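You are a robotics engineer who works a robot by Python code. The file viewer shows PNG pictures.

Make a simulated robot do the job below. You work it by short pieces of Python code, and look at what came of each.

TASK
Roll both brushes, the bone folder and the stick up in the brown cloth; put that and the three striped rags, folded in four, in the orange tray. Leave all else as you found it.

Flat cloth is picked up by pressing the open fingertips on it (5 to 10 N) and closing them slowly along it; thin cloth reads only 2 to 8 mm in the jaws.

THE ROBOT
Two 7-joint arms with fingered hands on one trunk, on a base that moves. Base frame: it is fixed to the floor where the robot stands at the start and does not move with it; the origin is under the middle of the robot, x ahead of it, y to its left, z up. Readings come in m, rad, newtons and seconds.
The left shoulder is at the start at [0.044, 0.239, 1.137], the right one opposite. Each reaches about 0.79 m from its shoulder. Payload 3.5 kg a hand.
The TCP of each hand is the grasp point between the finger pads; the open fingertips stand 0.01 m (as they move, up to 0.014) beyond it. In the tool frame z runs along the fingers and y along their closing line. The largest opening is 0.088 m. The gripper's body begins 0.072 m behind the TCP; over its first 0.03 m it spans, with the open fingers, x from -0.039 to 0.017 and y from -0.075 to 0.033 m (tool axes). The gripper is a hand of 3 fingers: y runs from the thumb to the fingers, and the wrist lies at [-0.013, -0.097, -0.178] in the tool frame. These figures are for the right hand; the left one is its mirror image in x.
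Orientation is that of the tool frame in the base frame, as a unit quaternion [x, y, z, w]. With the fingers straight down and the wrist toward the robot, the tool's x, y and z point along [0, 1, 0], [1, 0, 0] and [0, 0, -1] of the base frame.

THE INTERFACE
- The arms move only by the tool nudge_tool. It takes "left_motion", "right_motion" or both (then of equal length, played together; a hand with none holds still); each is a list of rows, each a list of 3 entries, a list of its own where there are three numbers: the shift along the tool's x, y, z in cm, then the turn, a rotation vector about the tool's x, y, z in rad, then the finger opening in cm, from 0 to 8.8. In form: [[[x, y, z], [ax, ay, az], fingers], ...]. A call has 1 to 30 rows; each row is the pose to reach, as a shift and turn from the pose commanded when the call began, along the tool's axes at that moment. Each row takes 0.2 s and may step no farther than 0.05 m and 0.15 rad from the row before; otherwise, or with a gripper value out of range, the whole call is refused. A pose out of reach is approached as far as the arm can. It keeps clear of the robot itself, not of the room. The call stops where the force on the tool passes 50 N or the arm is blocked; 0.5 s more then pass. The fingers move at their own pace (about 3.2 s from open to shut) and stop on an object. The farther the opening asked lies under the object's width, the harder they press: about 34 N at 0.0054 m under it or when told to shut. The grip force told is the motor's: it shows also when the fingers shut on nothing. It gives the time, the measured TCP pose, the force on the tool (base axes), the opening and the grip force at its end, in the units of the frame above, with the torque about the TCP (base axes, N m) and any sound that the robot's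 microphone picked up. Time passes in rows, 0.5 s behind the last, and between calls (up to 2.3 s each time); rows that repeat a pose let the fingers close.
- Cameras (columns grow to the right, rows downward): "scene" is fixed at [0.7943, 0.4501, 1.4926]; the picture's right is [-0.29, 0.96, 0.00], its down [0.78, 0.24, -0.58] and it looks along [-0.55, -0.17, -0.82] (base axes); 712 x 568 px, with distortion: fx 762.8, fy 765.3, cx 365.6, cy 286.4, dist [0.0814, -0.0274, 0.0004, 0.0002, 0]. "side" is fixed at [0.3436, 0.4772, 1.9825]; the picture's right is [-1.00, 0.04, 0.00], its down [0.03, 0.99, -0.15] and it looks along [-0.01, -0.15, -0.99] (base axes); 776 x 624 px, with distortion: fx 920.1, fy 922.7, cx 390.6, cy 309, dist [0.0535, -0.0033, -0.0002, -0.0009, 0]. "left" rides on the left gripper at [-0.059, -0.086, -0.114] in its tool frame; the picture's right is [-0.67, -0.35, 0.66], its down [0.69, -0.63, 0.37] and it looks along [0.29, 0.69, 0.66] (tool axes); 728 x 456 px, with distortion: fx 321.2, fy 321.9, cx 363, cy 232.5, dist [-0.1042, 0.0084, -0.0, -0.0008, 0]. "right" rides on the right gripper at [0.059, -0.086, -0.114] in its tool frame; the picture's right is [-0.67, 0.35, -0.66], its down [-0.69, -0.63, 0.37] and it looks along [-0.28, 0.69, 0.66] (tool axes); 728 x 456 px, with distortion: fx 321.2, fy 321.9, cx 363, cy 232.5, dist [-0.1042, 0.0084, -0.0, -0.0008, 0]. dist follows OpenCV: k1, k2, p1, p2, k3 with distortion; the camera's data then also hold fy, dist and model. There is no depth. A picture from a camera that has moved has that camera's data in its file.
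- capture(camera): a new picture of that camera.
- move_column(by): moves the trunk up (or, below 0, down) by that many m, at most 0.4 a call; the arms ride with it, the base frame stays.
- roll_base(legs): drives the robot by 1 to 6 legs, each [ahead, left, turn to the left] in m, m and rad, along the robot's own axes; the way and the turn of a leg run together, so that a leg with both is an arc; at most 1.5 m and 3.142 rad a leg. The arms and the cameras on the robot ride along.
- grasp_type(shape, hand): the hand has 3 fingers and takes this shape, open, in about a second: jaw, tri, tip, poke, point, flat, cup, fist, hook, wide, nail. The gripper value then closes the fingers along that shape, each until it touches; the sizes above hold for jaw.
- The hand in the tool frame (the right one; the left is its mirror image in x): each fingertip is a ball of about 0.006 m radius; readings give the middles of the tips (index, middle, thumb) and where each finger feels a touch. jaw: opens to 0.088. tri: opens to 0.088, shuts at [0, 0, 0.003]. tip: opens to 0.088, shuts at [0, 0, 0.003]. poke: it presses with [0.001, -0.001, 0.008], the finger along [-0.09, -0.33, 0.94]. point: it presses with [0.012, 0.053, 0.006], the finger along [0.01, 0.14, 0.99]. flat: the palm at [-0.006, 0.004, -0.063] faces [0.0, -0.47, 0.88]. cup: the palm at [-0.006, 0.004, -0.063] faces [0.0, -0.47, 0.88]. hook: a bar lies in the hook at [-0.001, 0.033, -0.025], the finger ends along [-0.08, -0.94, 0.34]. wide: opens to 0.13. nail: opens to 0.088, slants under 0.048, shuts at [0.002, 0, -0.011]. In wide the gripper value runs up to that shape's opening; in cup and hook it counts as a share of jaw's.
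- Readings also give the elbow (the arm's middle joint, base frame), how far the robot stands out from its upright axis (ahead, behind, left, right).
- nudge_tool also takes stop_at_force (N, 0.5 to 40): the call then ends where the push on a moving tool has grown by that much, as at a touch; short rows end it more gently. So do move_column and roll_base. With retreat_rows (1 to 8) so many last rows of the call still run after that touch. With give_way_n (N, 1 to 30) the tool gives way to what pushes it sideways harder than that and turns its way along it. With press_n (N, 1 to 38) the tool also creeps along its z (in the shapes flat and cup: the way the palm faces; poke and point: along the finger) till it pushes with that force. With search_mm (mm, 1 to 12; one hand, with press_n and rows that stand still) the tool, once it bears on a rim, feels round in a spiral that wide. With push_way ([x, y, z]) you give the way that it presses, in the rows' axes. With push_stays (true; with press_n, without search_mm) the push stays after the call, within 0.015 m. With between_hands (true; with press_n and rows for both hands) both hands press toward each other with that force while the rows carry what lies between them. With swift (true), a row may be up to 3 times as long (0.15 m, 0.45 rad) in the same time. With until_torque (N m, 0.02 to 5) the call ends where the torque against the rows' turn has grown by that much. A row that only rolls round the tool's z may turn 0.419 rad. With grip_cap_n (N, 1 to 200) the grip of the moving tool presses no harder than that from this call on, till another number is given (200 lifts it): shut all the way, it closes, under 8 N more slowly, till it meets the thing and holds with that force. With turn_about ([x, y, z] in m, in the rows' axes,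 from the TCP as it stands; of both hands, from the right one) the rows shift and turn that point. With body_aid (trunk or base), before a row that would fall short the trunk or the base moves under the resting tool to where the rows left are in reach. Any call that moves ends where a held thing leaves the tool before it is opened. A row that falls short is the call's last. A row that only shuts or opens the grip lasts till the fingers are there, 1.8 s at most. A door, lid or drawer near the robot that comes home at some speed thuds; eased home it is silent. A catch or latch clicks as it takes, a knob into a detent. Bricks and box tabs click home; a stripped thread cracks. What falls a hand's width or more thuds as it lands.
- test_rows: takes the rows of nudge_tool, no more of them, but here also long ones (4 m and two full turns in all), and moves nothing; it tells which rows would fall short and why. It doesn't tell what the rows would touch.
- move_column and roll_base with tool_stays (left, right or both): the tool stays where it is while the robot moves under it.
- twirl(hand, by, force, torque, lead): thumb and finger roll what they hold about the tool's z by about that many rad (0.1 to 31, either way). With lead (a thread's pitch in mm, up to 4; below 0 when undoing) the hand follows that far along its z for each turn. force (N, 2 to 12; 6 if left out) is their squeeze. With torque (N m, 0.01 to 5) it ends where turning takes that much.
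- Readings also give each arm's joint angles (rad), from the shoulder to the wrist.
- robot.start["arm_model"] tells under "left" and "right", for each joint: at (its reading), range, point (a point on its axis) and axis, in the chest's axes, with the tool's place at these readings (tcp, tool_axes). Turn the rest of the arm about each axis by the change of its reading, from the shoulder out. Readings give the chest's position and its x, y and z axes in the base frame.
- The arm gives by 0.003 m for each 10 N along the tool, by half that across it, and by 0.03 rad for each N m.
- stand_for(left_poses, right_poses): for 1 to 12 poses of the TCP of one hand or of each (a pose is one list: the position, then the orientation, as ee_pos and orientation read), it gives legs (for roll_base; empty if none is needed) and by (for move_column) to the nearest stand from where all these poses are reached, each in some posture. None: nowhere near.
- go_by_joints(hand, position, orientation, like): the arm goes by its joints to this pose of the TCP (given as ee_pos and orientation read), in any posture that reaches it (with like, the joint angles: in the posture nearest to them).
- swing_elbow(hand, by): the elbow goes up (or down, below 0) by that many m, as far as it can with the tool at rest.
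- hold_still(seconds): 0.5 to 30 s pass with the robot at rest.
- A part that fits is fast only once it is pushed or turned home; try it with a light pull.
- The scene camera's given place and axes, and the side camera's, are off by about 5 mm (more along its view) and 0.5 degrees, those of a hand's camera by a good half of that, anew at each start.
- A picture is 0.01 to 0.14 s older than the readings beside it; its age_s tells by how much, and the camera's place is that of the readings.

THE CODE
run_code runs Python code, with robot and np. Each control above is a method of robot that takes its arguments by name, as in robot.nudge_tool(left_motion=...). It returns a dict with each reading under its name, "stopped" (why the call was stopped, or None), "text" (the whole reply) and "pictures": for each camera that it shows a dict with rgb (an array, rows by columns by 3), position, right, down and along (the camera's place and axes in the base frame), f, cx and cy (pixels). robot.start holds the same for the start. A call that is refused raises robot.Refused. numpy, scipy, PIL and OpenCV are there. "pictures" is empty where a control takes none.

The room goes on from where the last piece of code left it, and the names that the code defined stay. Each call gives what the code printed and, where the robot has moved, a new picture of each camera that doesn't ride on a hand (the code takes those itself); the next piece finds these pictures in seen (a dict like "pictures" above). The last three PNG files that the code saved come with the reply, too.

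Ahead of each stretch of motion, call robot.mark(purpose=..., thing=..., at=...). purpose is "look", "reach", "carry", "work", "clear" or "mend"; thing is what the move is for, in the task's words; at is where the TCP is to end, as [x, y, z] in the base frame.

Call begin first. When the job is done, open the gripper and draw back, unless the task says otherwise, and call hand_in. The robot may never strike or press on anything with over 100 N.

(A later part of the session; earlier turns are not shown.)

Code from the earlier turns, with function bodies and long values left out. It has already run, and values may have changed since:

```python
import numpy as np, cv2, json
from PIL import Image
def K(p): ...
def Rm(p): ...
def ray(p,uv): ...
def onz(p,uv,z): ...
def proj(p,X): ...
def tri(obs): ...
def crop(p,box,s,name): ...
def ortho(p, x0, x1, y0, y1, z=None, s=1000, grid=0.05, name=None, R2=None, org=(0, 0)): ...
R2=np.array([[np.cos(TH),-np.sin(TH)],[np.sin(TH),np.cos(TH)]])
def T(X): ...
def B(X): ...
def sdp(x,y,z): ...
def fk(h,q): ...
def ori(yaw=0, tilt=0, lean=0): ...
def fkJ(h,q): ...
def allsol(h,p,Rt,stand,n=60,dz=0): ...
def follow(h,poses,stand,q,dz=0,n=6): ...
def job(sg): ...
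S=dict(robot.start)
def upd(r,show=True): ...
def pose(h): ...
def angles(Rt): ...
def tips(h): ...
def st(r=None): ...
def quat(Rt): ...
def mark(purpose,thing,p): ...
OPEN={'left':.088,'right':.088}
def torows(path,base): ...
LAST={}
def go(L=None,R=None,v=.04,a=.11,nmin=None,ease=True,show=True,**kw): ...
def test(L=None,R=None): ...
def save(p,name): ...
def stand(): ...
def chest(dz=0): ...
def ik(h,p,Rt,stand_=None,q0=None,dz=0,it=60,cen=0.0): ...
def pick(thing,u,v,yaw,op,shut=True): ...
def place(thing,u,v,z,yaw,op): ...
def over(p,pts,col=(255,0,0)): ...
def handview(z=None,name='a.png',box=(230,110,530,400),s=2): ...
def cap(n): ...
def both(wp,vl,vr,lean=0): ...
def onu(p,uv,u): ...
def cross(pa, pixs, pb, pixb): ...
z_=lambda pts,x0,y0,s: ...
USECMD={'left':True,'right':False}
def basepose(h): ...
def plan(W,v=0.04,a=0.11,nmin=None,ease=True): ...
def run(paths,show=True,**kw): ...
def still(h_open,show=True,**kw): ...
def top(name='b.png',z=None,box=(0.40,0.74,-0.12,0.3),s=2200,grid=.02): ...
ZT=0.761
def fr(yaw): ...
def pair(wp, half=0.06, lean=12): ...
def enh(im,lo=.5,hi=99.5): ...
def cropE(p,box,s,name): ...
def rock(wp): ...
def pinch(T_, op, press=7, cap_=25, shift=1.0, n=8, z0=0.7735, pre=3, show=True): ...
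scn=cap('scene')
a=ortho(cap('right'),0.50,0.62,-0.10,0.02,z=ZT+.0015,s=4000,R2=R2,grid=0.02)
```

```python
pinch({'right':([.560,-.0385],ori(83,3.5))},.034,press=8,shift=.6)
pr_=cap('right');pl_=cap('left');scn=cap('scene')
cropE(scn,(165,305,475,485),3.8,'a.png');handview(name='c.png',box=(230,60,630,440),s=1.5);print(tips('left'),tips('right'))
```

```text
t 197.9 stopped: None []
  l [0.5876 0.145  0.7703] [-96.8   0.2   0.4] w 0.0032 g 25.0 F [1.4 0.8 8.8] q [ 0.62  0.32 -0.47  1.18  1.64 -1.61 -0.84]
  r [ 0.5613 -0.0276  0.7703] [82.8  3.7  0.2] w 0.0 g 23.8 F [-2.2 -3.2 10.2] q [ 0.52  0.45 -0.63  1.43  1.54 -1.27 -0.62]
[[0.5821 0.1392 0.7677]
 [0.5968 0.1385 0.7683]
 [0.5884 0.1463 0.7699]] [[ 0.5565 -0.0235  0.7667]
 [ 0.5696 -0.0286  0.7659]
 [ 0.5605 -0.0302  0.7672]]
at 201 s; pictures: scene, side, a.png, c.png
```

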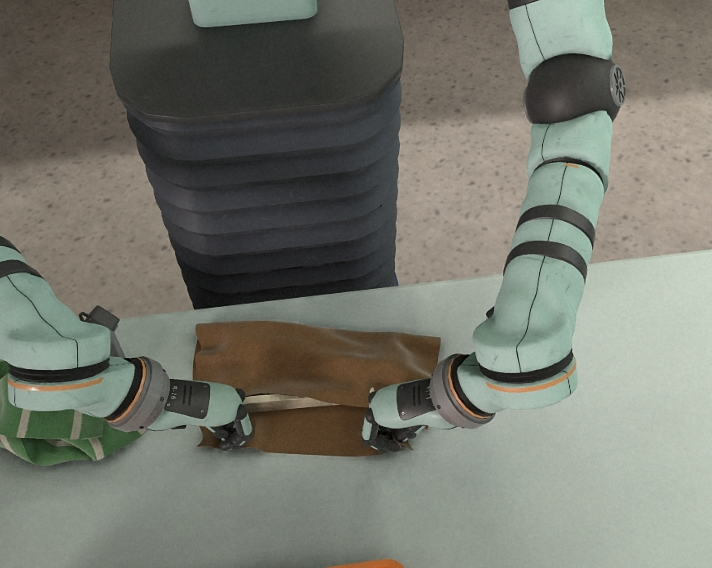

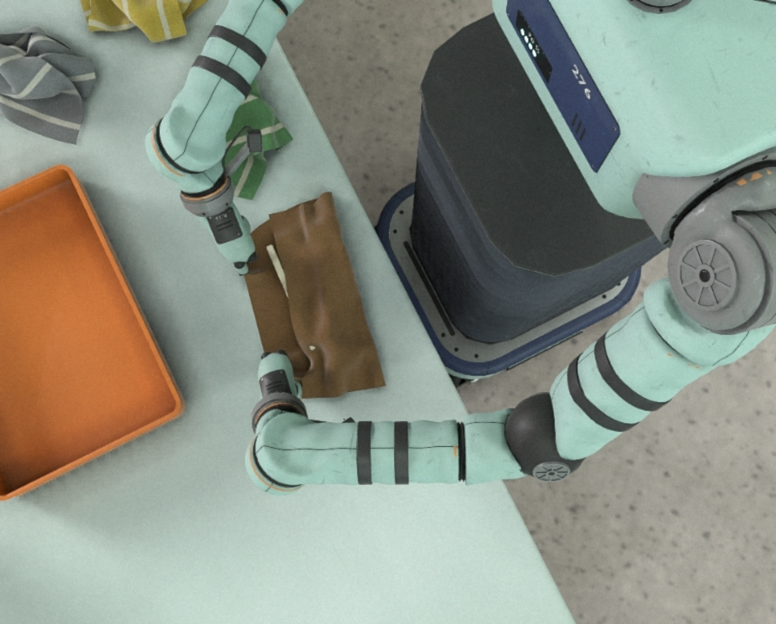

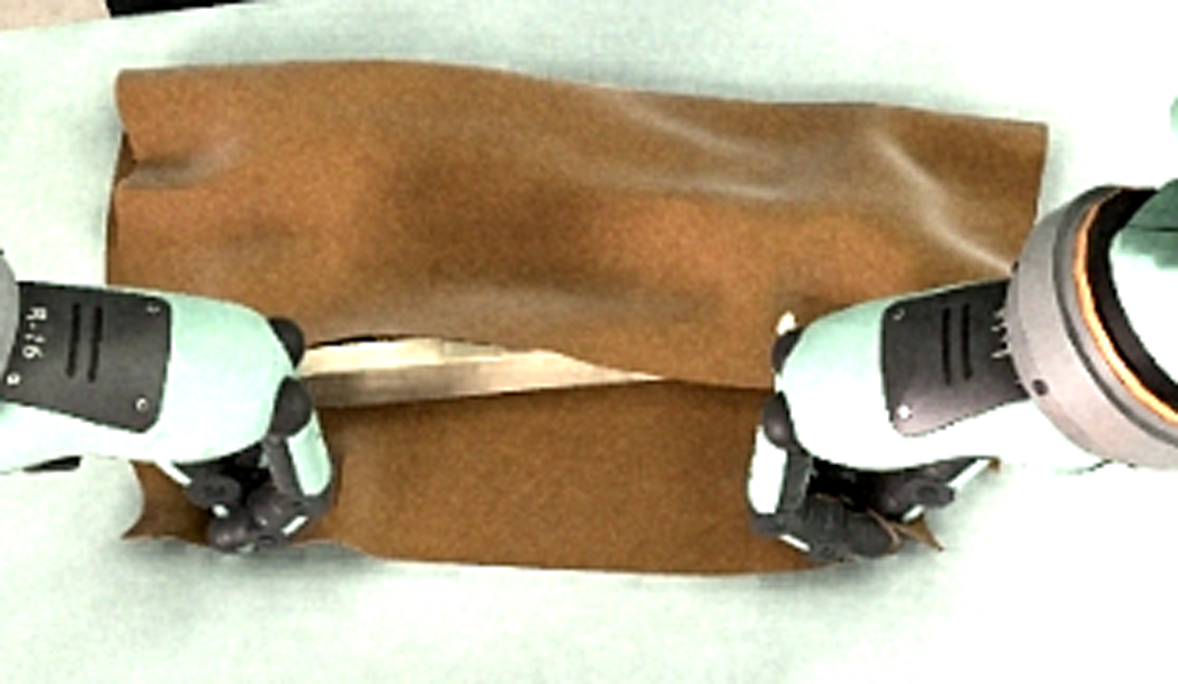

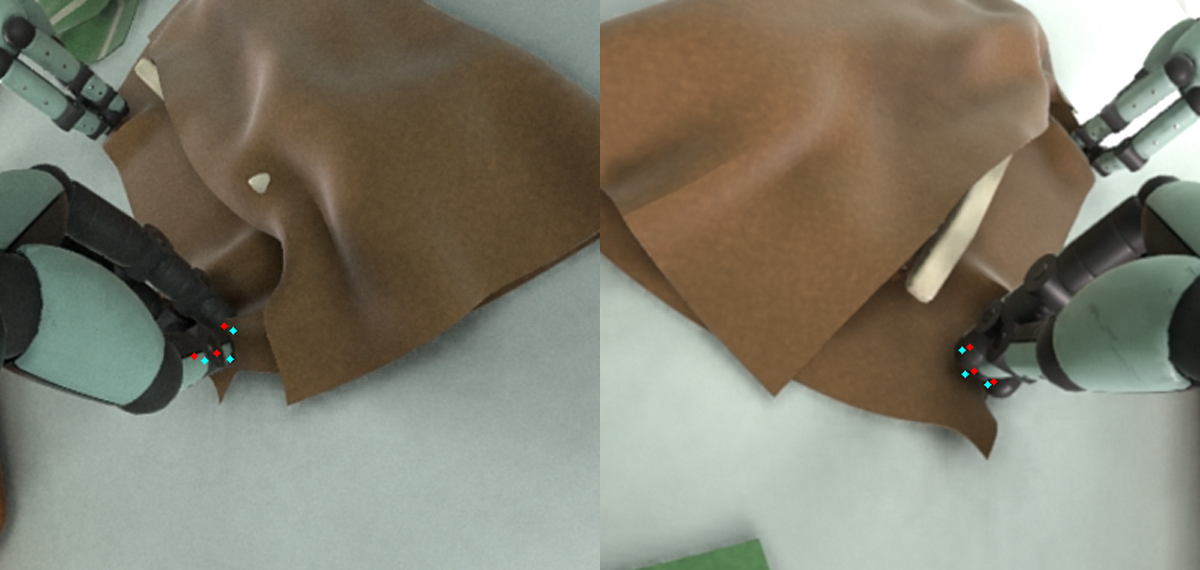

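```python
mark('work','brown cloth',[.625,.155,.80])
go(L=[([.590,.145,.786],ori(-97),0),([.628,.152,.797],ori(-90),0)],R=[([.565,-.0275,.786],ori(83,3),0),([.624,-.022,.797],ori(90,2),0)],v=.014)
pr_=cap('right');pl_=cap('left');scn=cap('scene')
cropE(scn,(165,325,475,525),3.6,'a.png');handview(name='c.png',box=(230,0,630,400),s=1.5);top();
```

```text
t 203.5 stopped: None []
  l [0.6286 0.1521 0.7948] [-90.5  -0.2  -0.4] w 0.0032 g 25.0 F [-1.4 -2.3  0.7] q [ 0.7   0.34 -0.44  1.12  1.62 -1.58 -0.77]
  r [ 0.6242 -0.0213  0.7928] [90.4  1.9 -0.3] w 0.0 g 3.1 F [-1.7  1.2  1.6] q [ 0.76  0.37 -0.63  1.1   1.72 -1.41 -0.78]
at 208 s; pictures: scene, side, a.png, c.png, b.png
```

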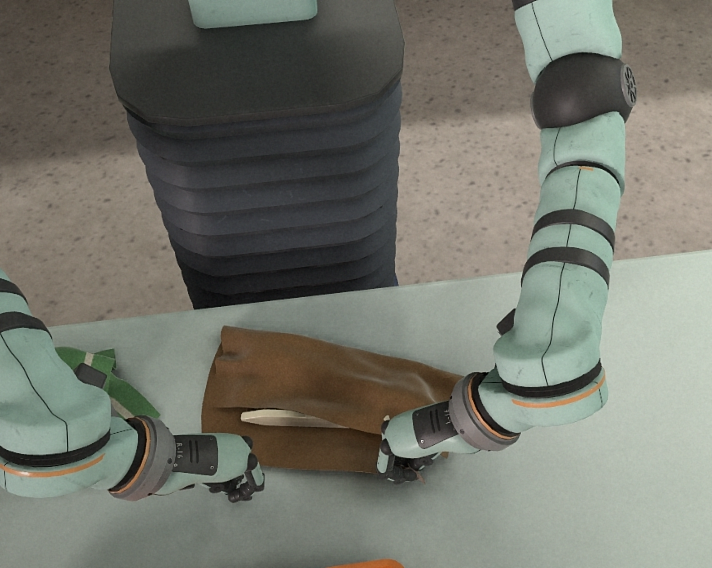

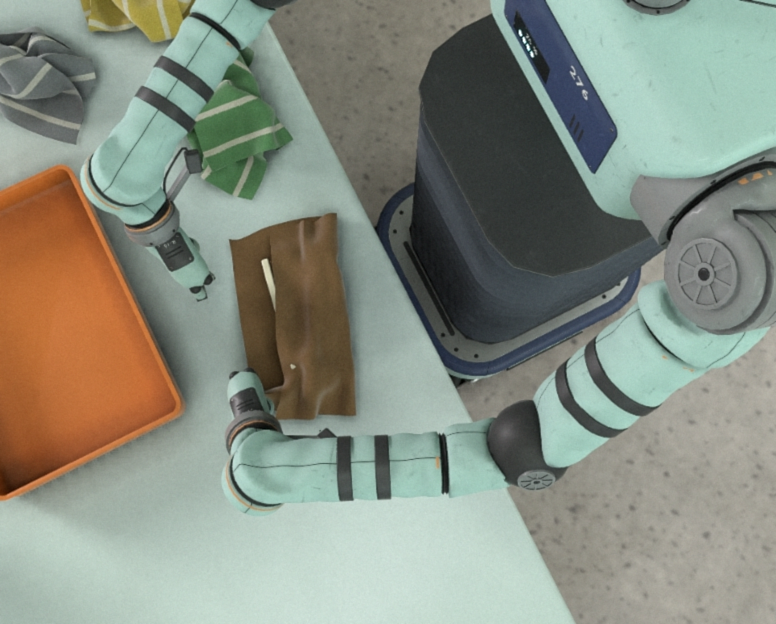

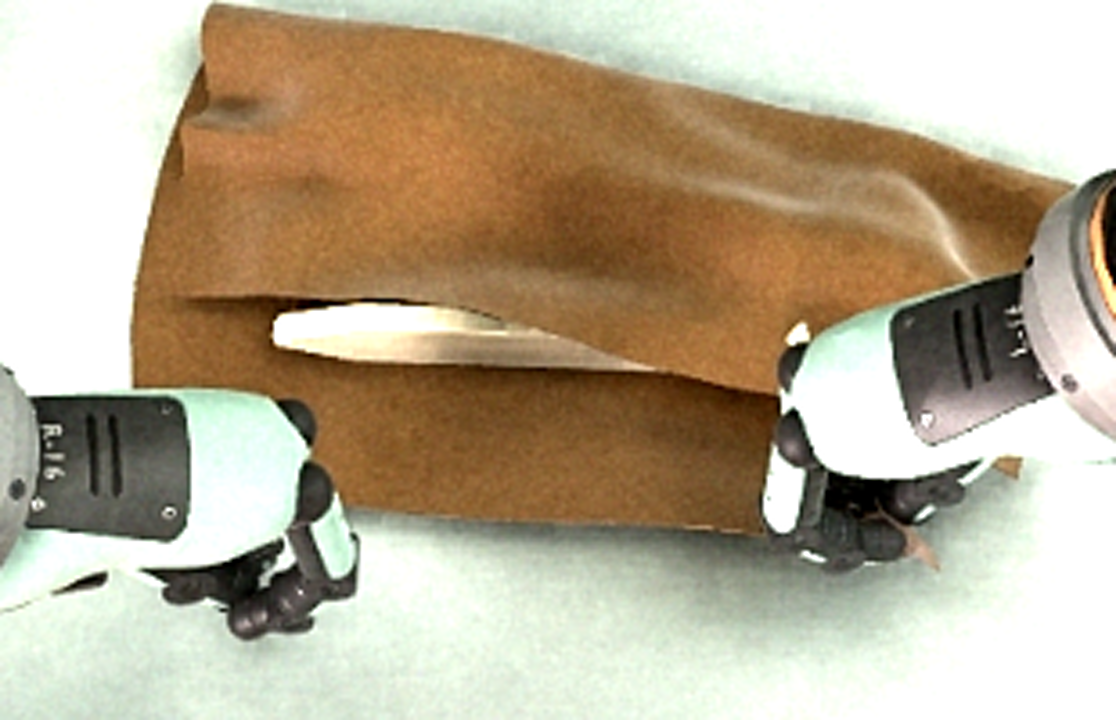

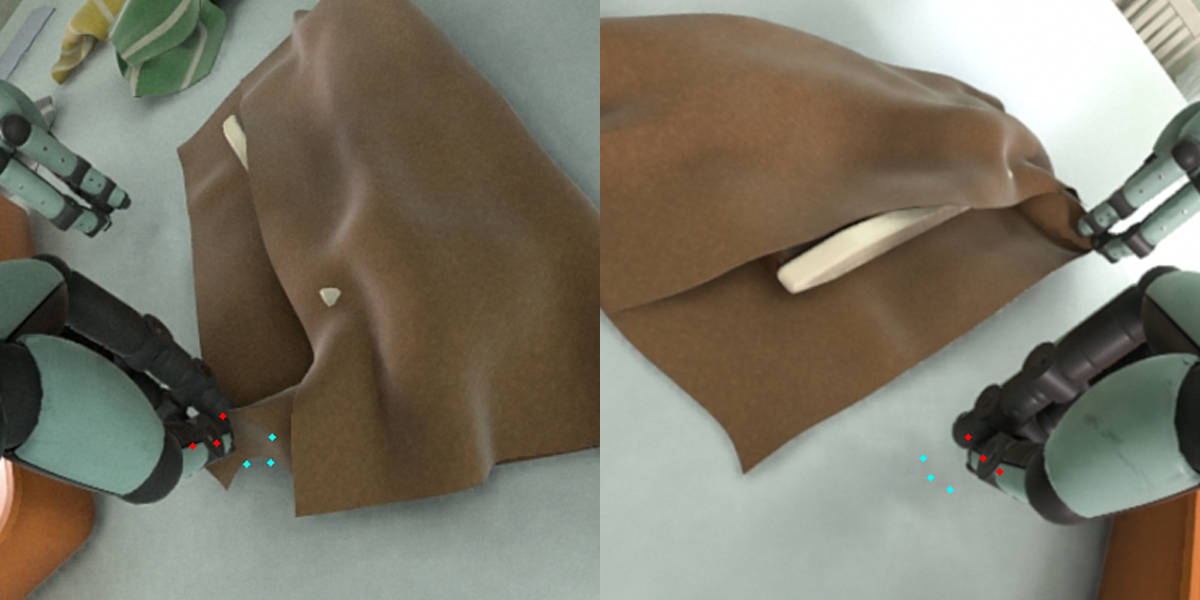

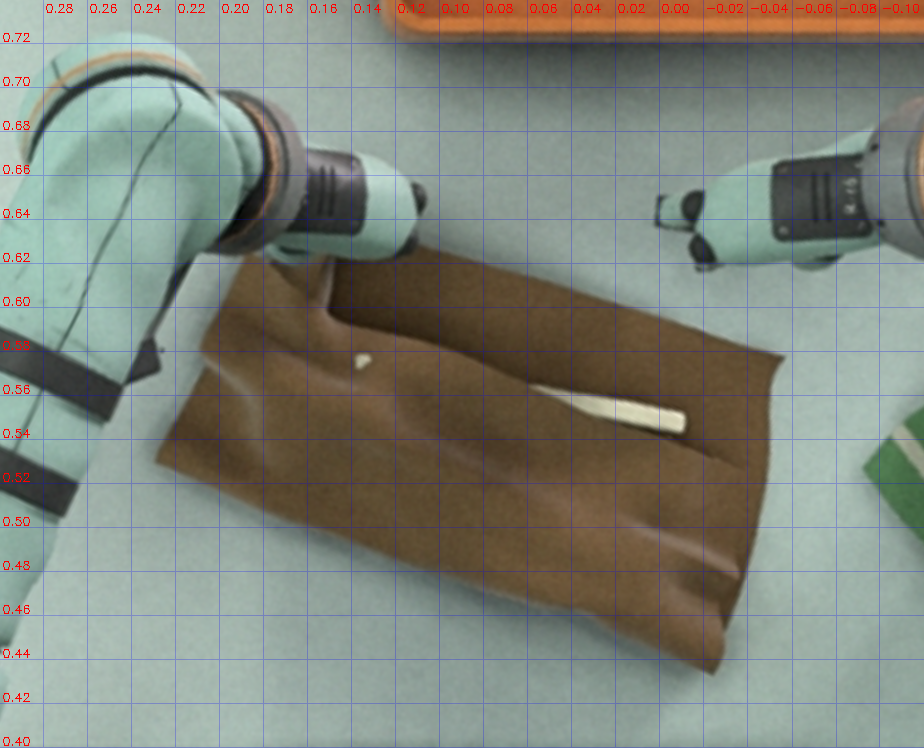

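```python
mark('mend','brown cloth',[.5725,-.019,.772])
go(R=[([.60,-.02,.80],ori(82,1),.04),([.5725,-.019,.782],ori(75,1),.04)],nmin=[4,4])
print(tips('right'))
a=ortho(cap('right'),0.50,0.62,-0.08,0.04,z=ZT+.0015,s=4000,R2=R2,grid=0.02);Image.fromarray(a).save('b.png');handview(name='c.png',box=(230,60,630,440),s=1.5)
```

```text
t 211.0 stopped: None []
  l [0.6286 0.1522 0.7945] [-90.5  -0.2  -0.4] w 0.0032 g 25.0 F [-1.5 -2.3  0.7] q [ 0.7   0.34 -0.44  1.12  1.62 -1.58 -0.78]
  r [ 0.5733 -0.0189  0.7816] [75.1  1.2 -0. ] w 0.0403 g 0.1 F [0.1 1.1 1.2] q [ 0.54  0.46 -0.67  1.49  1.4  -1.23 -0.39]
[[ 0.575   0.0069  0.7779]
 [ 0.589   0.0036  0.78  ]
 [ 0.5664 -0.045   0.7782]]
at 213 s; pictures: scene, side, b.png, c.png
```

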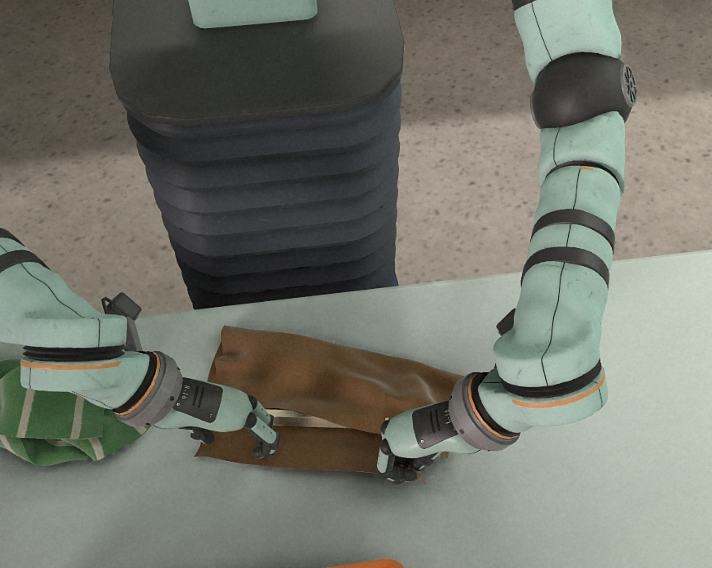

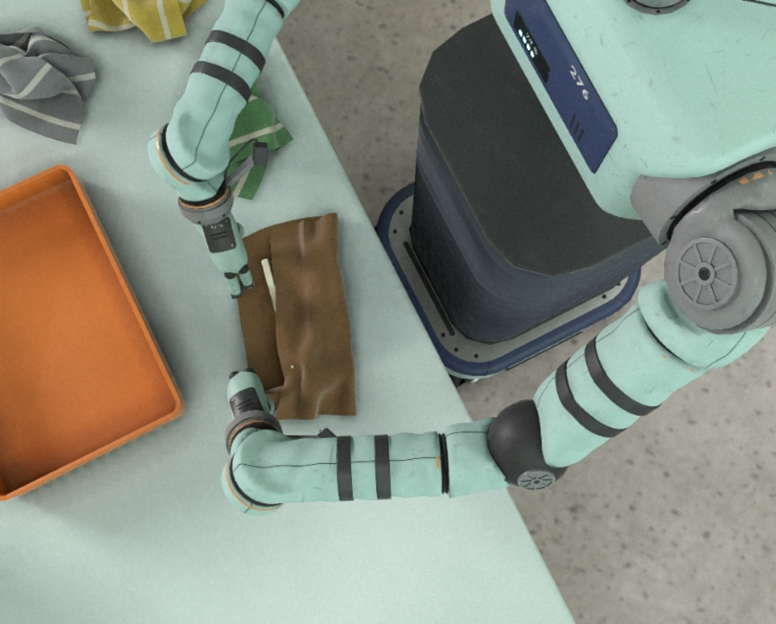

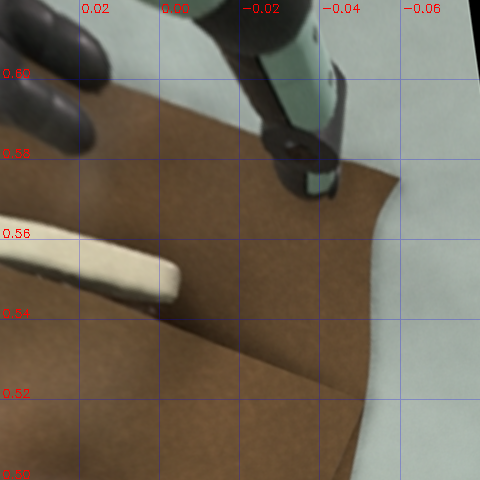

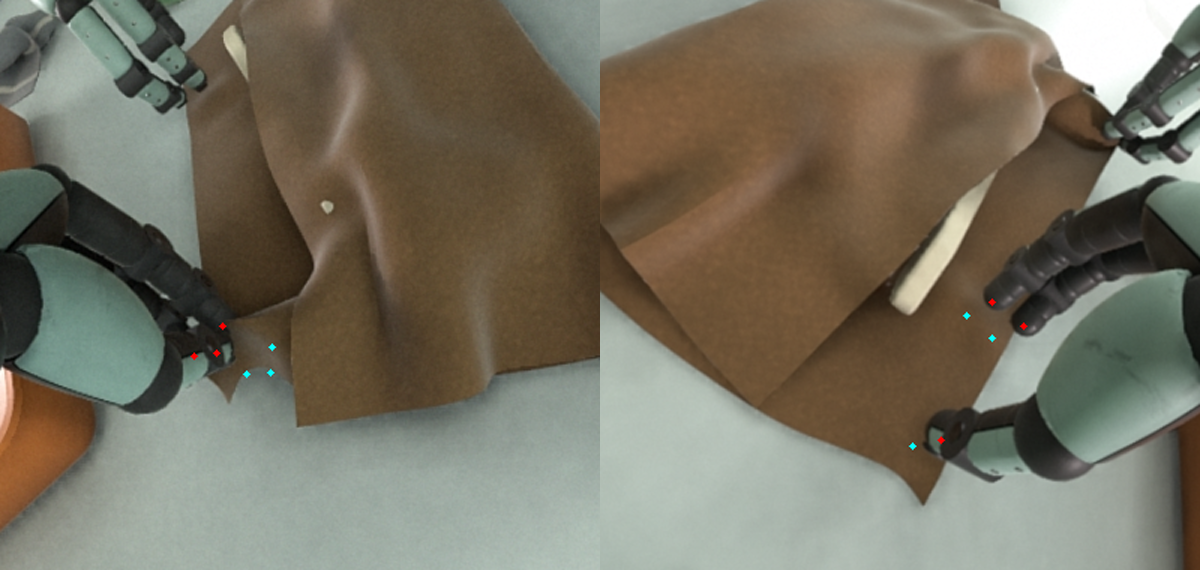

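```python
pinch({'right':([.5735,-.020],ori(75,1.3))},.04,press=10,shift=.3,n=11,pre=4)
pr_=cap('right');pl_=cap('left');scn=cap('scene')
cropE(scn,(165,325,475,525),3.6,'a.png');handview(name='c.png',box=(230,60,630,440),s=1.5);print(tips('left'),tips('right'))
```

```text
first call: stopped in row 6 (right hand): the held thing left the tool; the commanded pose is now the measured one
t 222.0 stopped: None []
  l [0.6283 0.1522 0.7947] [-90.5  -0.2  -0.5] w 0.0028 g 24.8 F [-1.  -2.1  0.9] q [ 0.7   0.33 -0.44  1.12  1.62 -1.57 -0.78]
  r [ 0.5739 -0.015   0.77  ] [75.1  0.9  0.1] w 0.0343 g 0.0 F [-1.9 -2.4 10.2] q [ 0.55  0.44 -0.68  1.44  1.39 -1.2  -0.42]
[[0.6236 0.1458 0.7919]
 [0.6382 0.1468 0.7928]
 [0.6295 0.1534 0.7948]] [[ 0.5746  0.0078  0.7661]
 [ 0.5881  0.0049  0.7672]
 [ 0.5682 -0.0397  0.7667]]
at 226 s; pictures: scene, side, a.png, c.png
```

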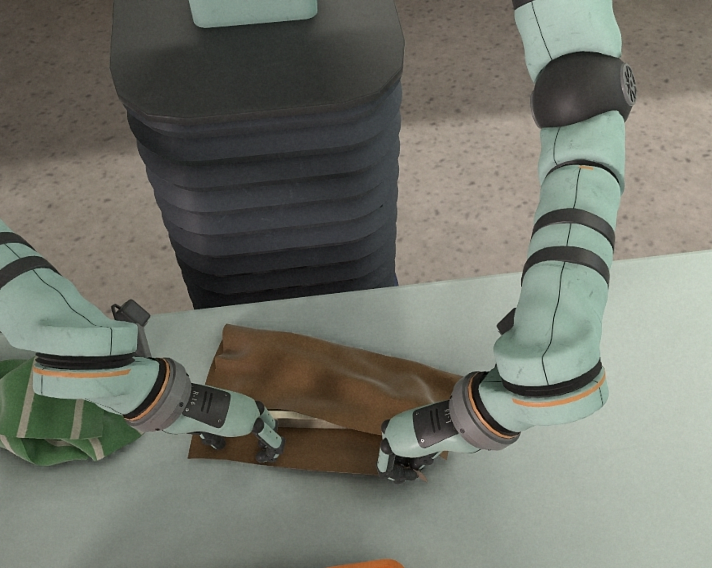

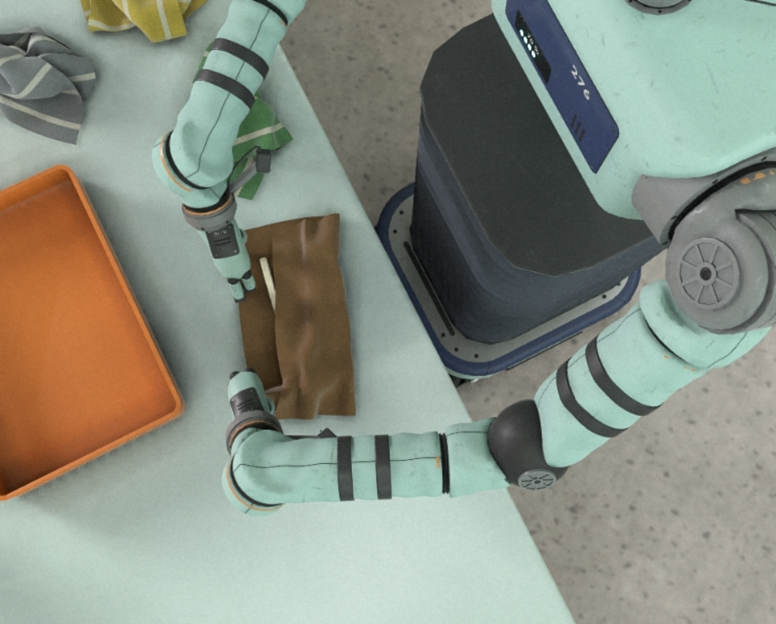

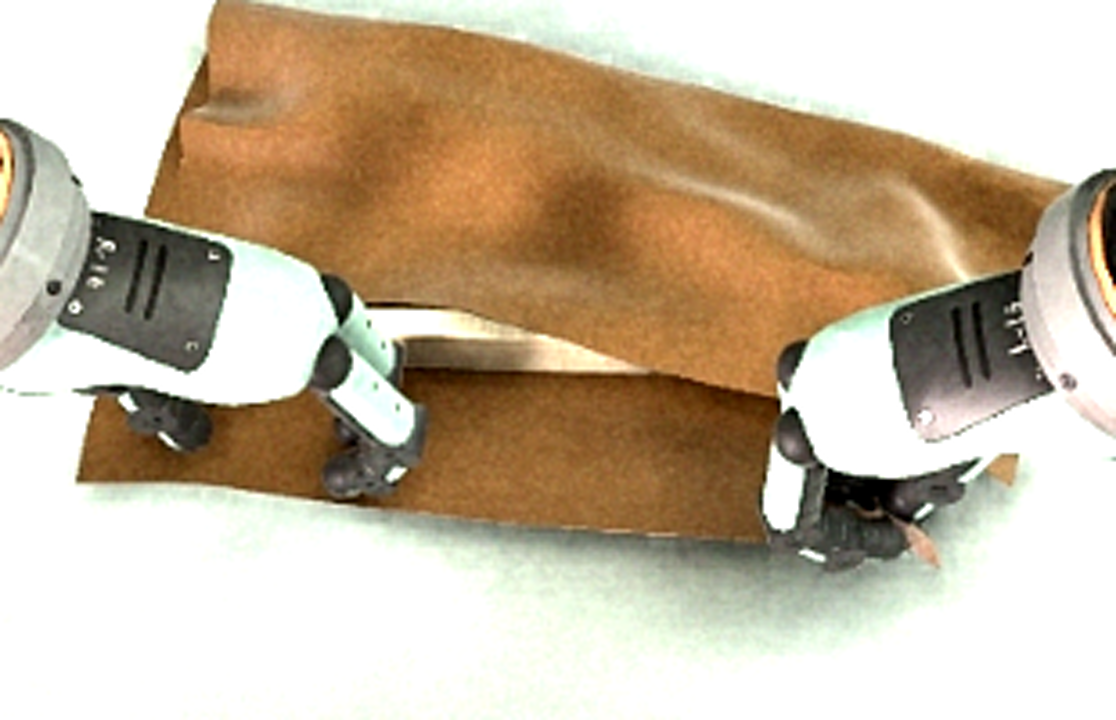

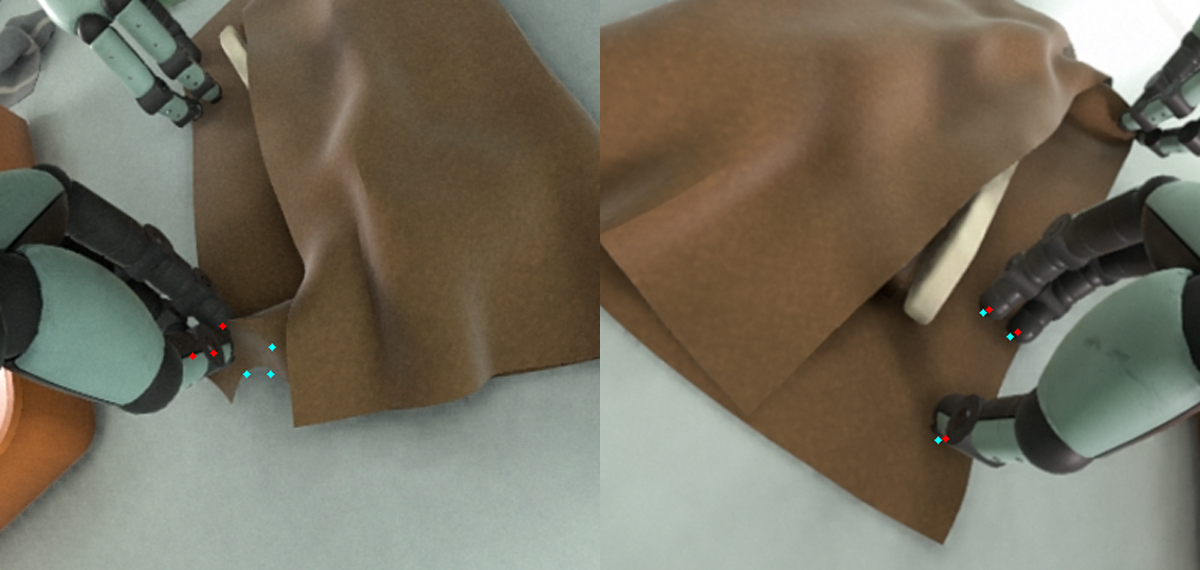

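```python
print(LAST['r']['text'][-700:])
still({'right':[0]*4},press_n=6,grip_cap_n=25)
pr_=cap('right');pl_=cap('left');scn=cap('scene')
cropE(scn,(165,325,475,525),3.6,'a.png');handview(name='c.png',box=(230,60,630,440),s=1.5);print(tips('left'),tips('right'))
```

```text
0.996, 0.008, 0.0]
right_contact_force: [-0.7, -3.0, 10.2]
right_ft_torque: [-0.06, -0.27, -0.1]
right_gripper_width: 0.0343
right_finger_force: 0.0
right_shape: jaw
right_fingertips: [[0.0052, 0.0222, 0.0042], [-0.0085, 0.0229, 0.0032], [-0.0008, -0.0253, 0.0029]]
right_joint angles: [0.546, 0.435, -0.677, 1.442, 1.389, -1.204, -0.415]
right_elbow: [0.416, -0.12, 0.978]
right joints allow a turn about the tool's z of: [1.571, -1.745]
trunk travel left (down, up): [-0.293, 0.162]
robot x, y, heading: [0.0951, 0.0973, 0.432]
stands out: [0.57, 0.26, 0.38, 0.41]
chest position: [0.0887, 0.0961, 1.2171]
chest axes: [[0.9053, 0.4184, -0.0729], [-0.4195, 0.9077, 0.0001], [0.0662, 0.0305, 0.9973]]
t 228.2 stopped: None []
  l [0.6285 0.1522 0.7947] [-90.5  -0.2  -0.5] w 0.0028 g 24.7 F [-1.  -2.   0.8] q [ 0.7   0.34 -0.44  1.12  1.62 -1.58 -0.78]
  r [ 0.5741 -0.0145  0.7703] [75.1  1.1  0.1] w 0.0329 g 0.0 F [-1.2 -0.3  6.1] q [ 0.55  0.44 -0.68  1.44  1.39 -1.2  -0.42]
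[[0.6237 0.1459 0.7919]
 [0.6383 0.1468 0.7928]
 [0.6297 0.1535 0.7948]] [[ 0.5753  0.0082  0.7674]
 [ 0.5882  0.0054  0.7676]
 [ 0.5684 -0.0375  0.7665]]
at 232 s; pictures: scene, side, a.png, c.png
```

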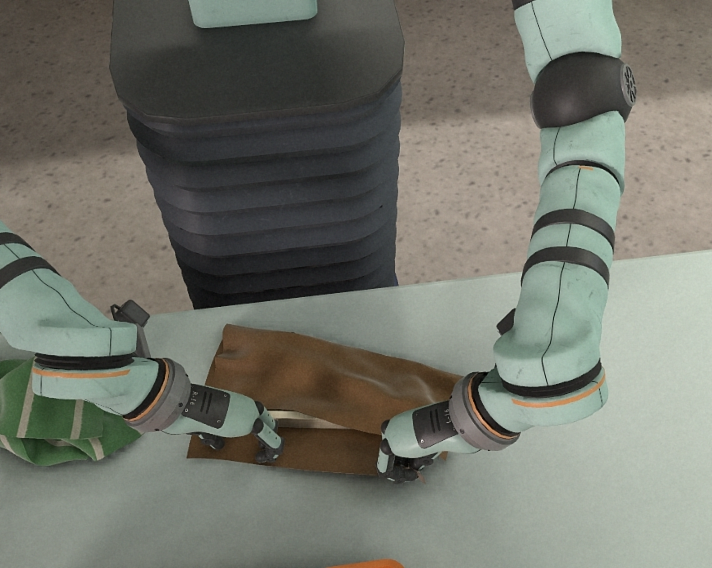

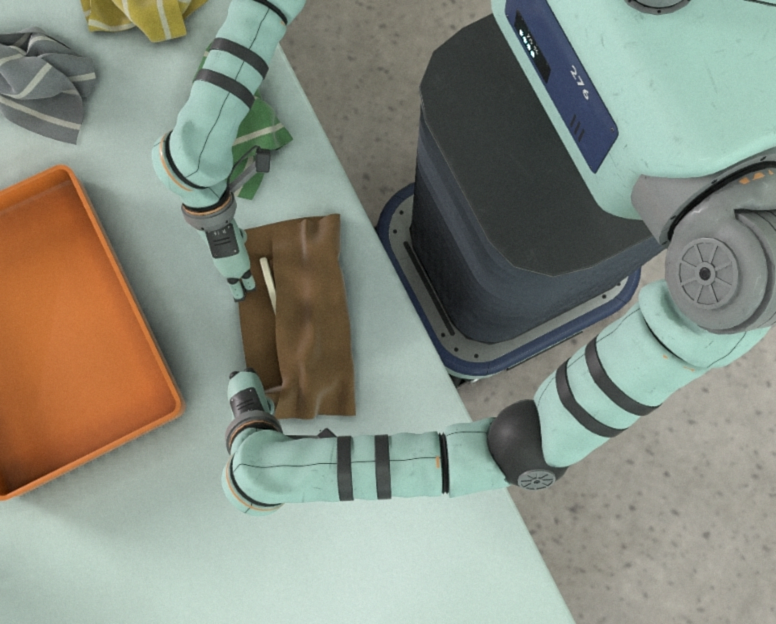

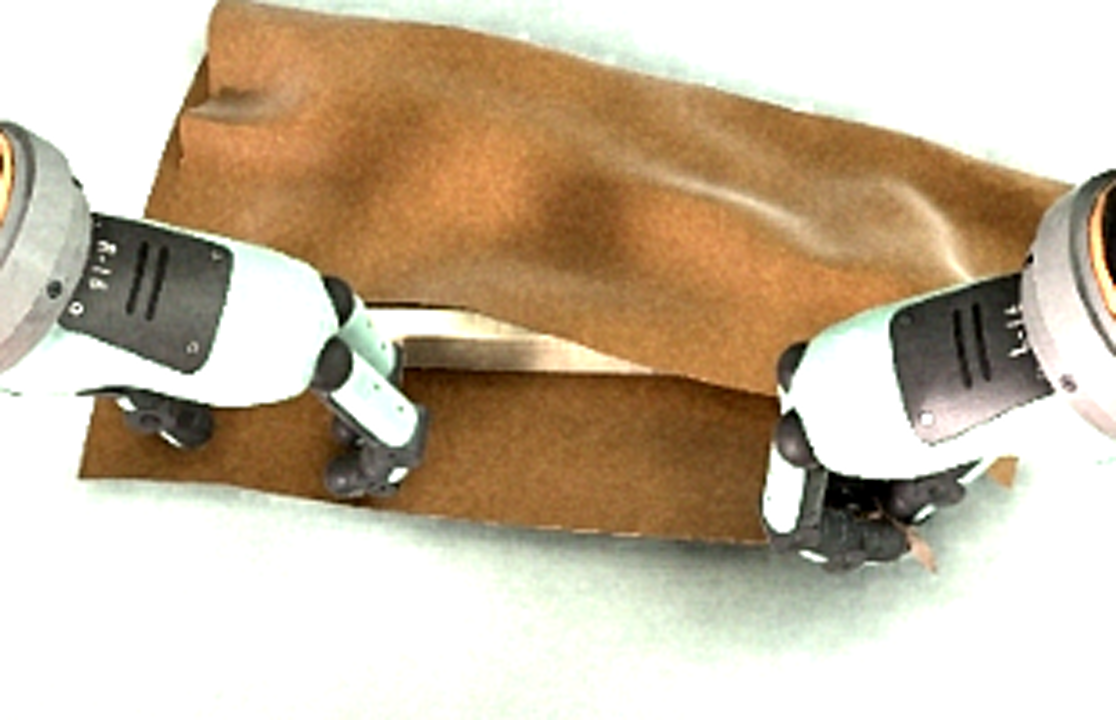

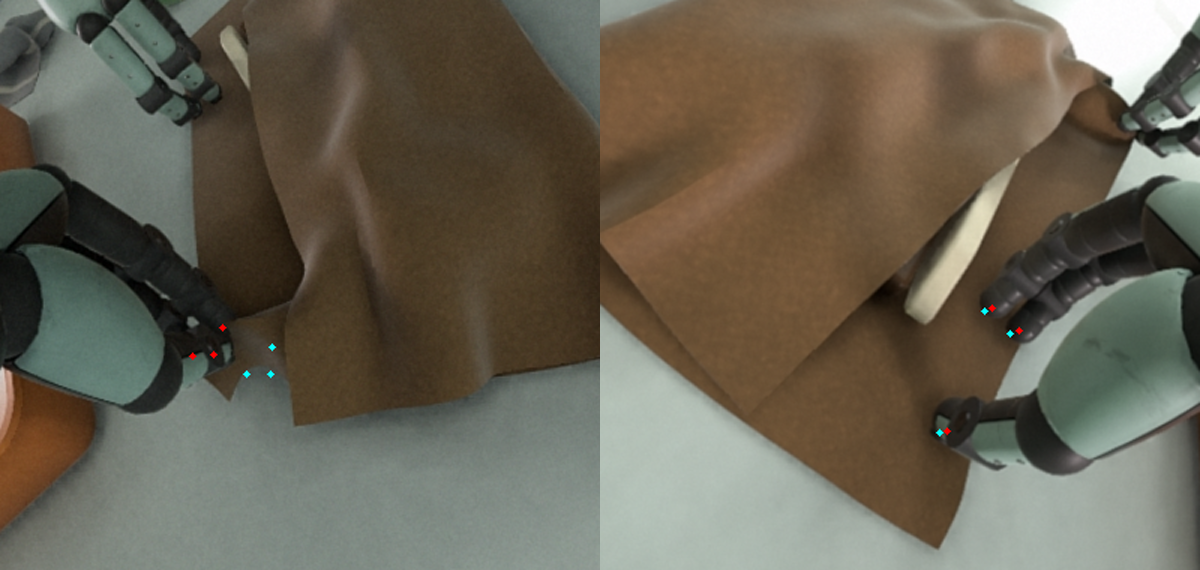

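```python
OPEN['right']=.033
go(R=[([.573,-.018,.780],ori(75,1),.04),([.569,-.031,.781],ori(75,1.3),.04)],nmin=[2,2])
print(tips('right'))
a=ortho(cap('right'),0.50,0.62,-0.08,0.04,z=ZT+.0015,s=4000,R2=R2,grid=0.02);Image.fromarray(a).save('b.png');handview(name='c.png',box=(230,60,630,440),s=1.5)
```

```text
t 236.2 stopped: None []
  l [0.6284 0.1521 0.7946] [-90.5  -0.2  -0.5] w 0.0028 g 24.6 F [-1.1 -1.9  0.8] q [ 0.7   0.34 -0.44  1.12  1.62 -1.58 -0.78]
  r [ 0.5691 -0.0311  0.7796] [75.1  1.2 -0. ] w 0.0392 g 0.1 F [-1.4  0.3  0.2] q [ 0.52  0.49 -0.66  1.51  1.42 -1.22 -0.4 ]
[[ 0.5705 -0.0054  0.7776]
 [ 0.5845 -0.0082  0.7777]
 [ 0.5618 -0.057   0.7763]]
at 238 s; pictures: scene, side, b.png, c.png
```

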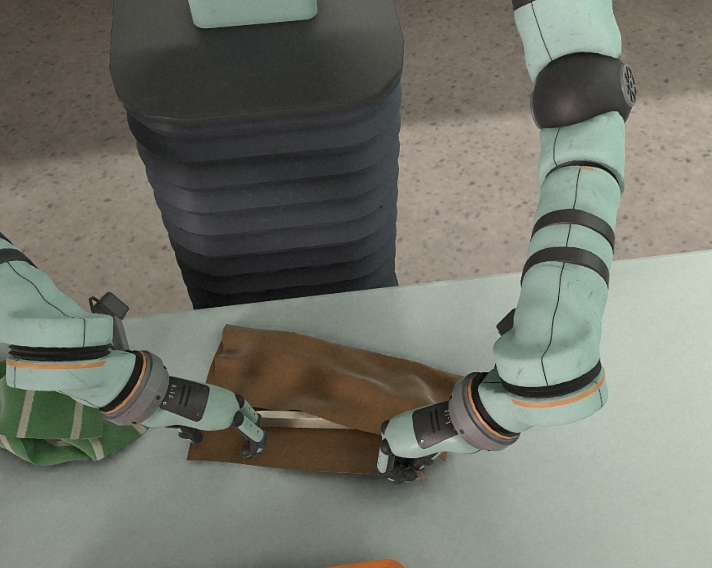

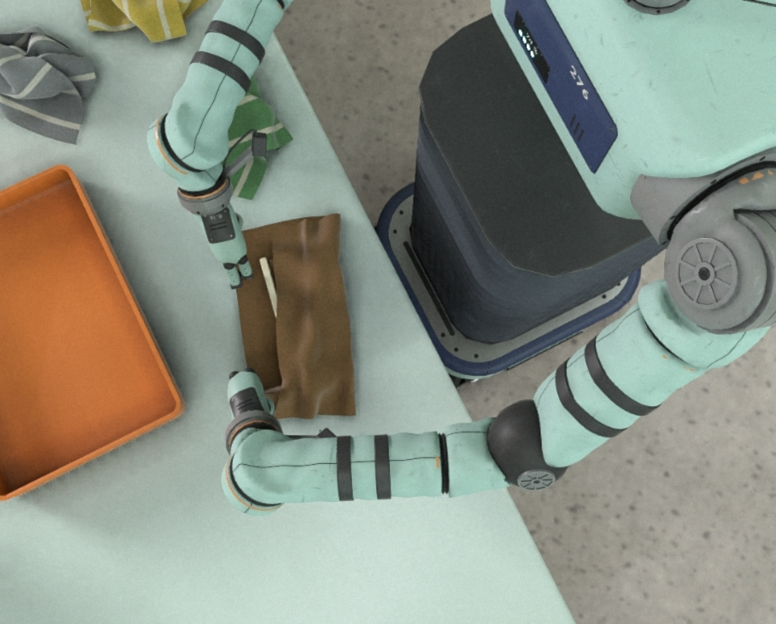

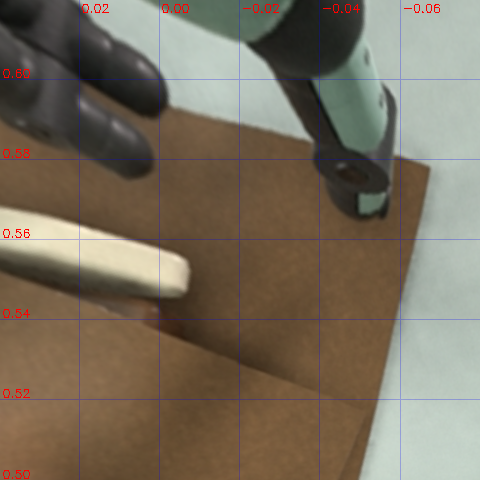

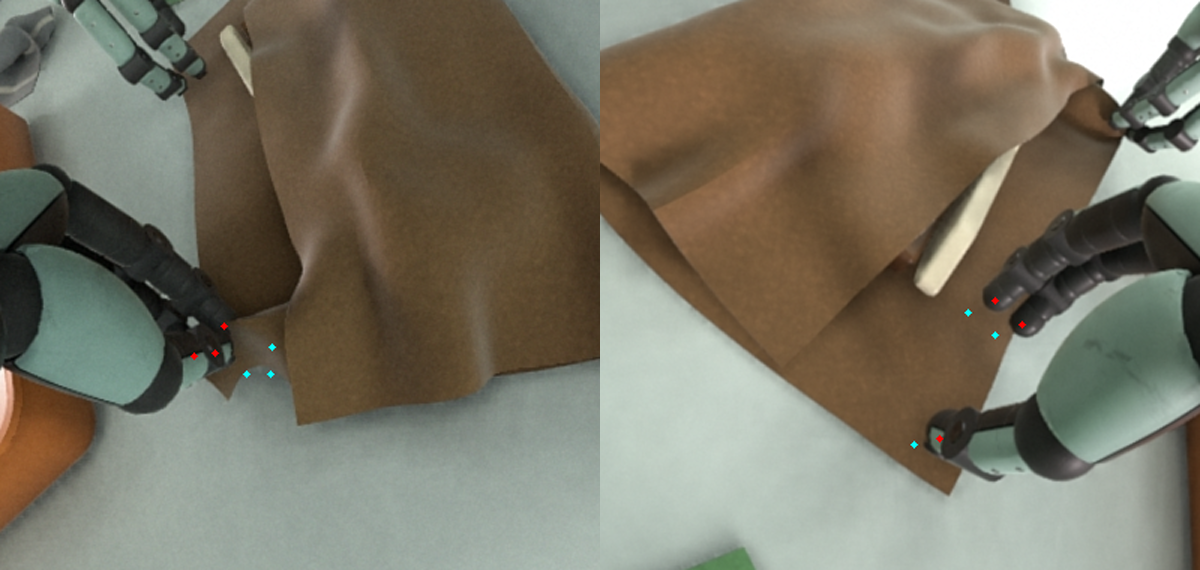

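```python
def pinch(T_,op,press=7,cap_=25,shift=1.0,n=8,z0=.7735,pre=3,show=True):
    W={('L' if h=='left' else 'R'):[([p[0],p[1],z0 if len(p)<3 else p[2]],Rt,op)] for h,(p,Rt) in T_.items()}
    go(**W,nmin=2,v=.012,show=False)
    os_=[op]*pre+list(np.linspace(op,0,n+1)[1:])+[0]
    rows={h+'_motion':[[[0,round(100*shift*(op-o)/2,3),0],[0,0,0],round(o*100,3)] for o in os_] for h in T_}
    r=upd(robot.nudge_tool(**rows,press_n=press,grip_cap_n=cap_),show);LAST['r']=r
    for h in T_:OPEN[h]=0;USECMD[h]=False
    return r
pinch({'right':([.571,-.031],ori(75,.7))},.04,press=6,shift=1,n=9,pre=3,z0=.773)
pr_=cap('right');pl_=cap('left');scn=cap('scene')
cropE(scn,(165,325,475,525),3.6,'a.png');handview(name='c.png',box=(230,60,630,440),s=1.5);print(tips('left'),tips('right'))
```

```text
t 245.4 stopped: stopped in row 10 (right hand): the held thing left the tool; the commanded pose is now the measured one []
  l [0.6283 0.1522 0.7945] [-90.5  -0.2  -0.5] w 0.0028 g 25.1 F [-1. -2.  1.] q [ 0.7   0.33 -0.44  1.12  1.62 -1.57 -0.78]
  r [ 0.5743 -0.0192  0.769 ] [75.1  0.8 -0. ] w 0.0091 g 0.0 F [-1.8 -0.4  8.7] q [ 0.55  0.44 -0.68  1.44  1.4  -1.2  -0.42]
[[0.6236 0.1458 0.7917]
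 [0.6382 0.1468 0.7926]
 [0.6295 0.1534 0.7946]] [[ 0.5722 -0.0089  0.7663]
 [ 0.5856 -0.0128  0.7658]
 [ 0.5719 -0.0273  0.7681]]
at 249 s; pictures: scene, side, a.png, c.png
```

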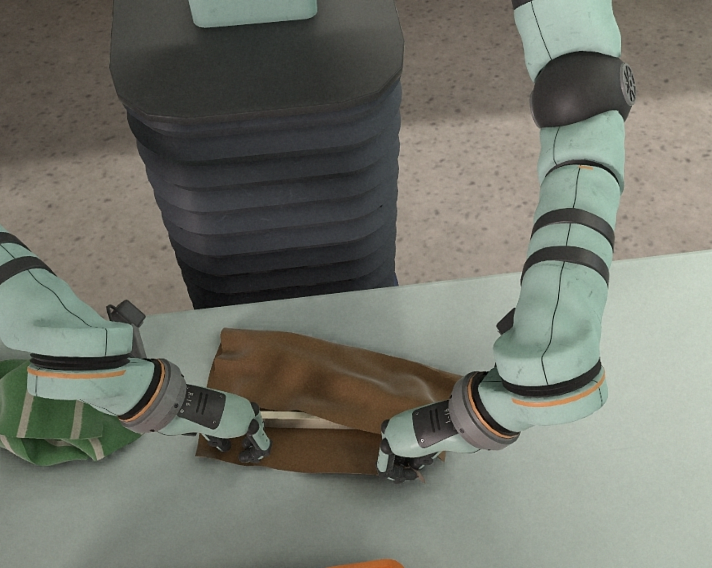

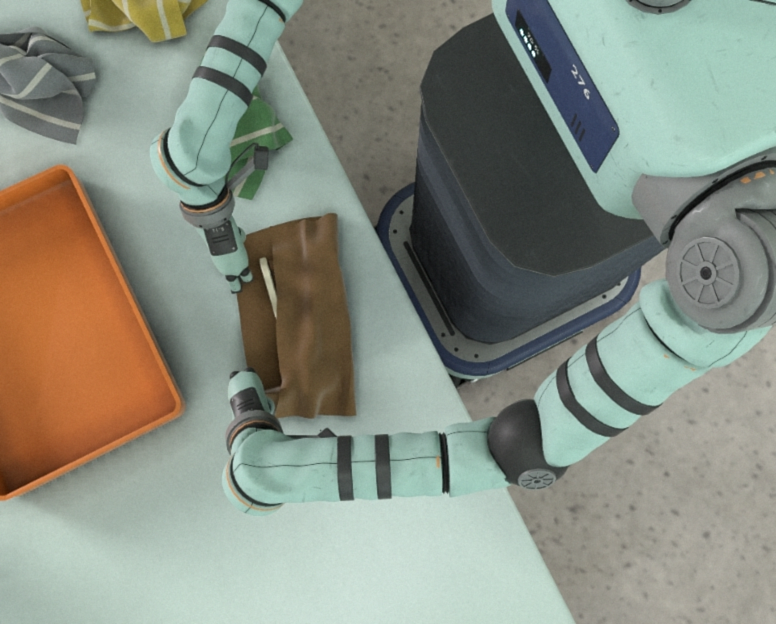

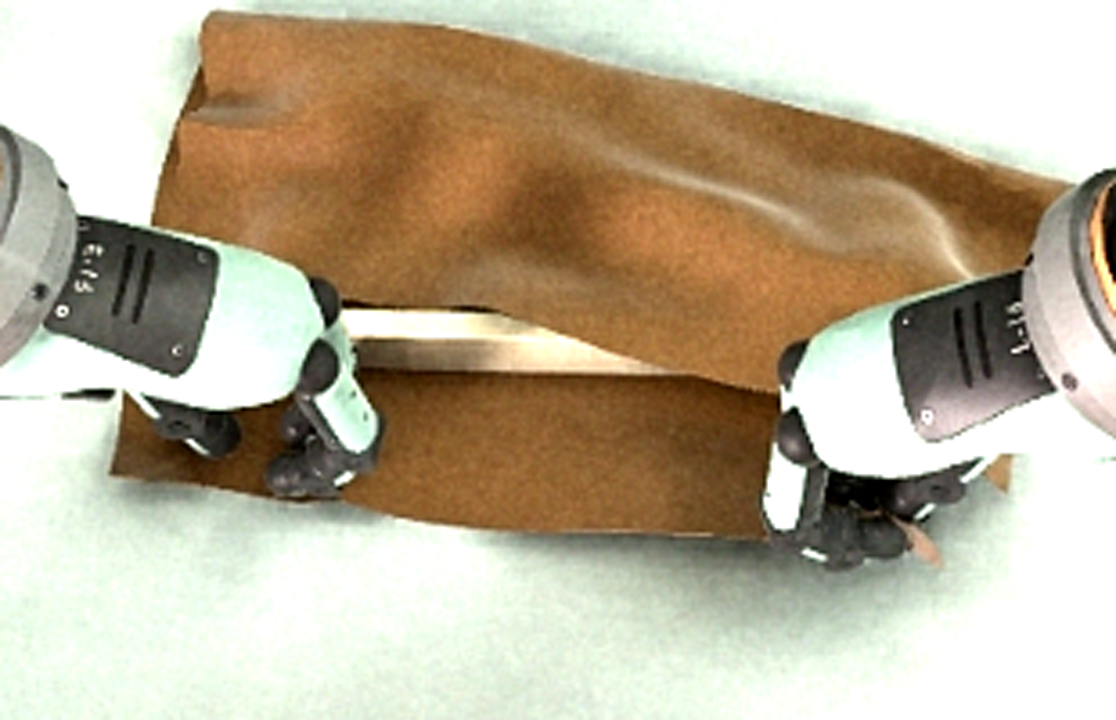

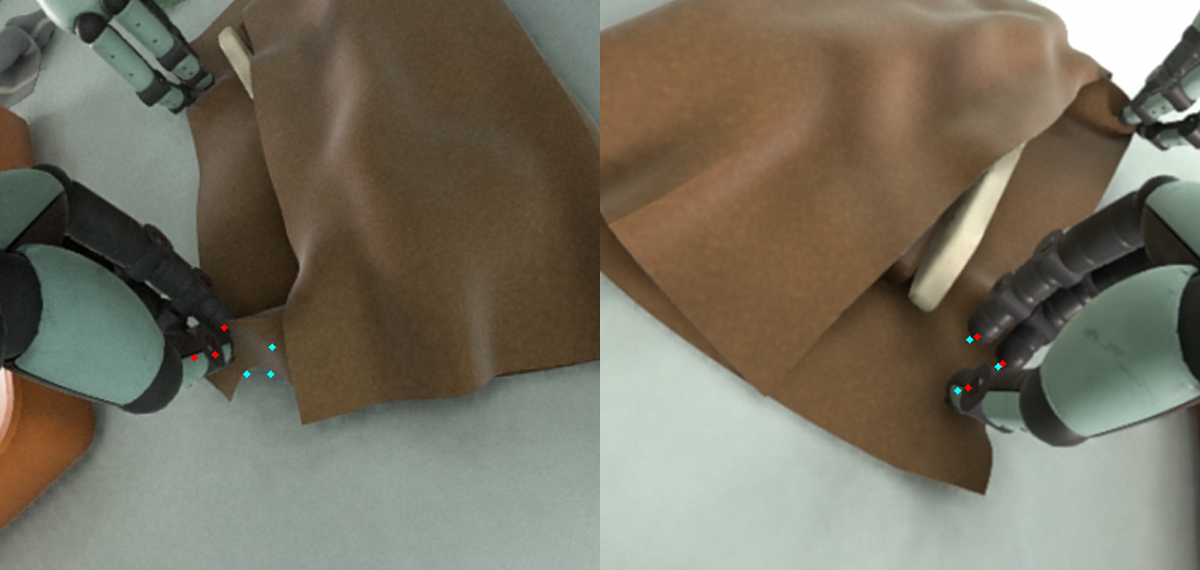

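```python
OPEN['right']=.009
go(R=[([.574,-.019,.781],ori(75,.7),.04),([.5745,-.0175,.782],ori(76,.5),.064)],nmin=[4,6])
print(tips('right'))
a=ortho(cap('right'),0.50,0.62,-0.08,0.04,z=ZT+.0015,s=4000,R2=R2,grid=0.02);Image.fromarray(a).save('b.png');handview(name='c.png',box=(230,60,630,440),s=1.5)
```

```text
t 254.9 stopped: None []
  l [0.6286 0.1523 0.7945] [-90.5  -0.2  -0.5] w 0.0028 g 24.6 F [-1.1 -2.   1.1] q [ 0.7   0.34 -0.44  1.12  1.62 -1.58 -0.78]
  r [ 0.5742 -0.0175  0.7799] [76.1  0.7 -0. ] w 0.0616 g 0.1 F [-2.5 -0.3 -0.4] q [ 0.56  0.46 -0.68  1.47  1.42 -1.23 -0.4 ]
[[ 0.5782  0.0202  0.7777]
 [ 0.5926  0.0169  0.7776]
 [ 0.5646 -0.0552  0.7778]]
at 257 s; pictures: scene, side, b.png, c.png
```

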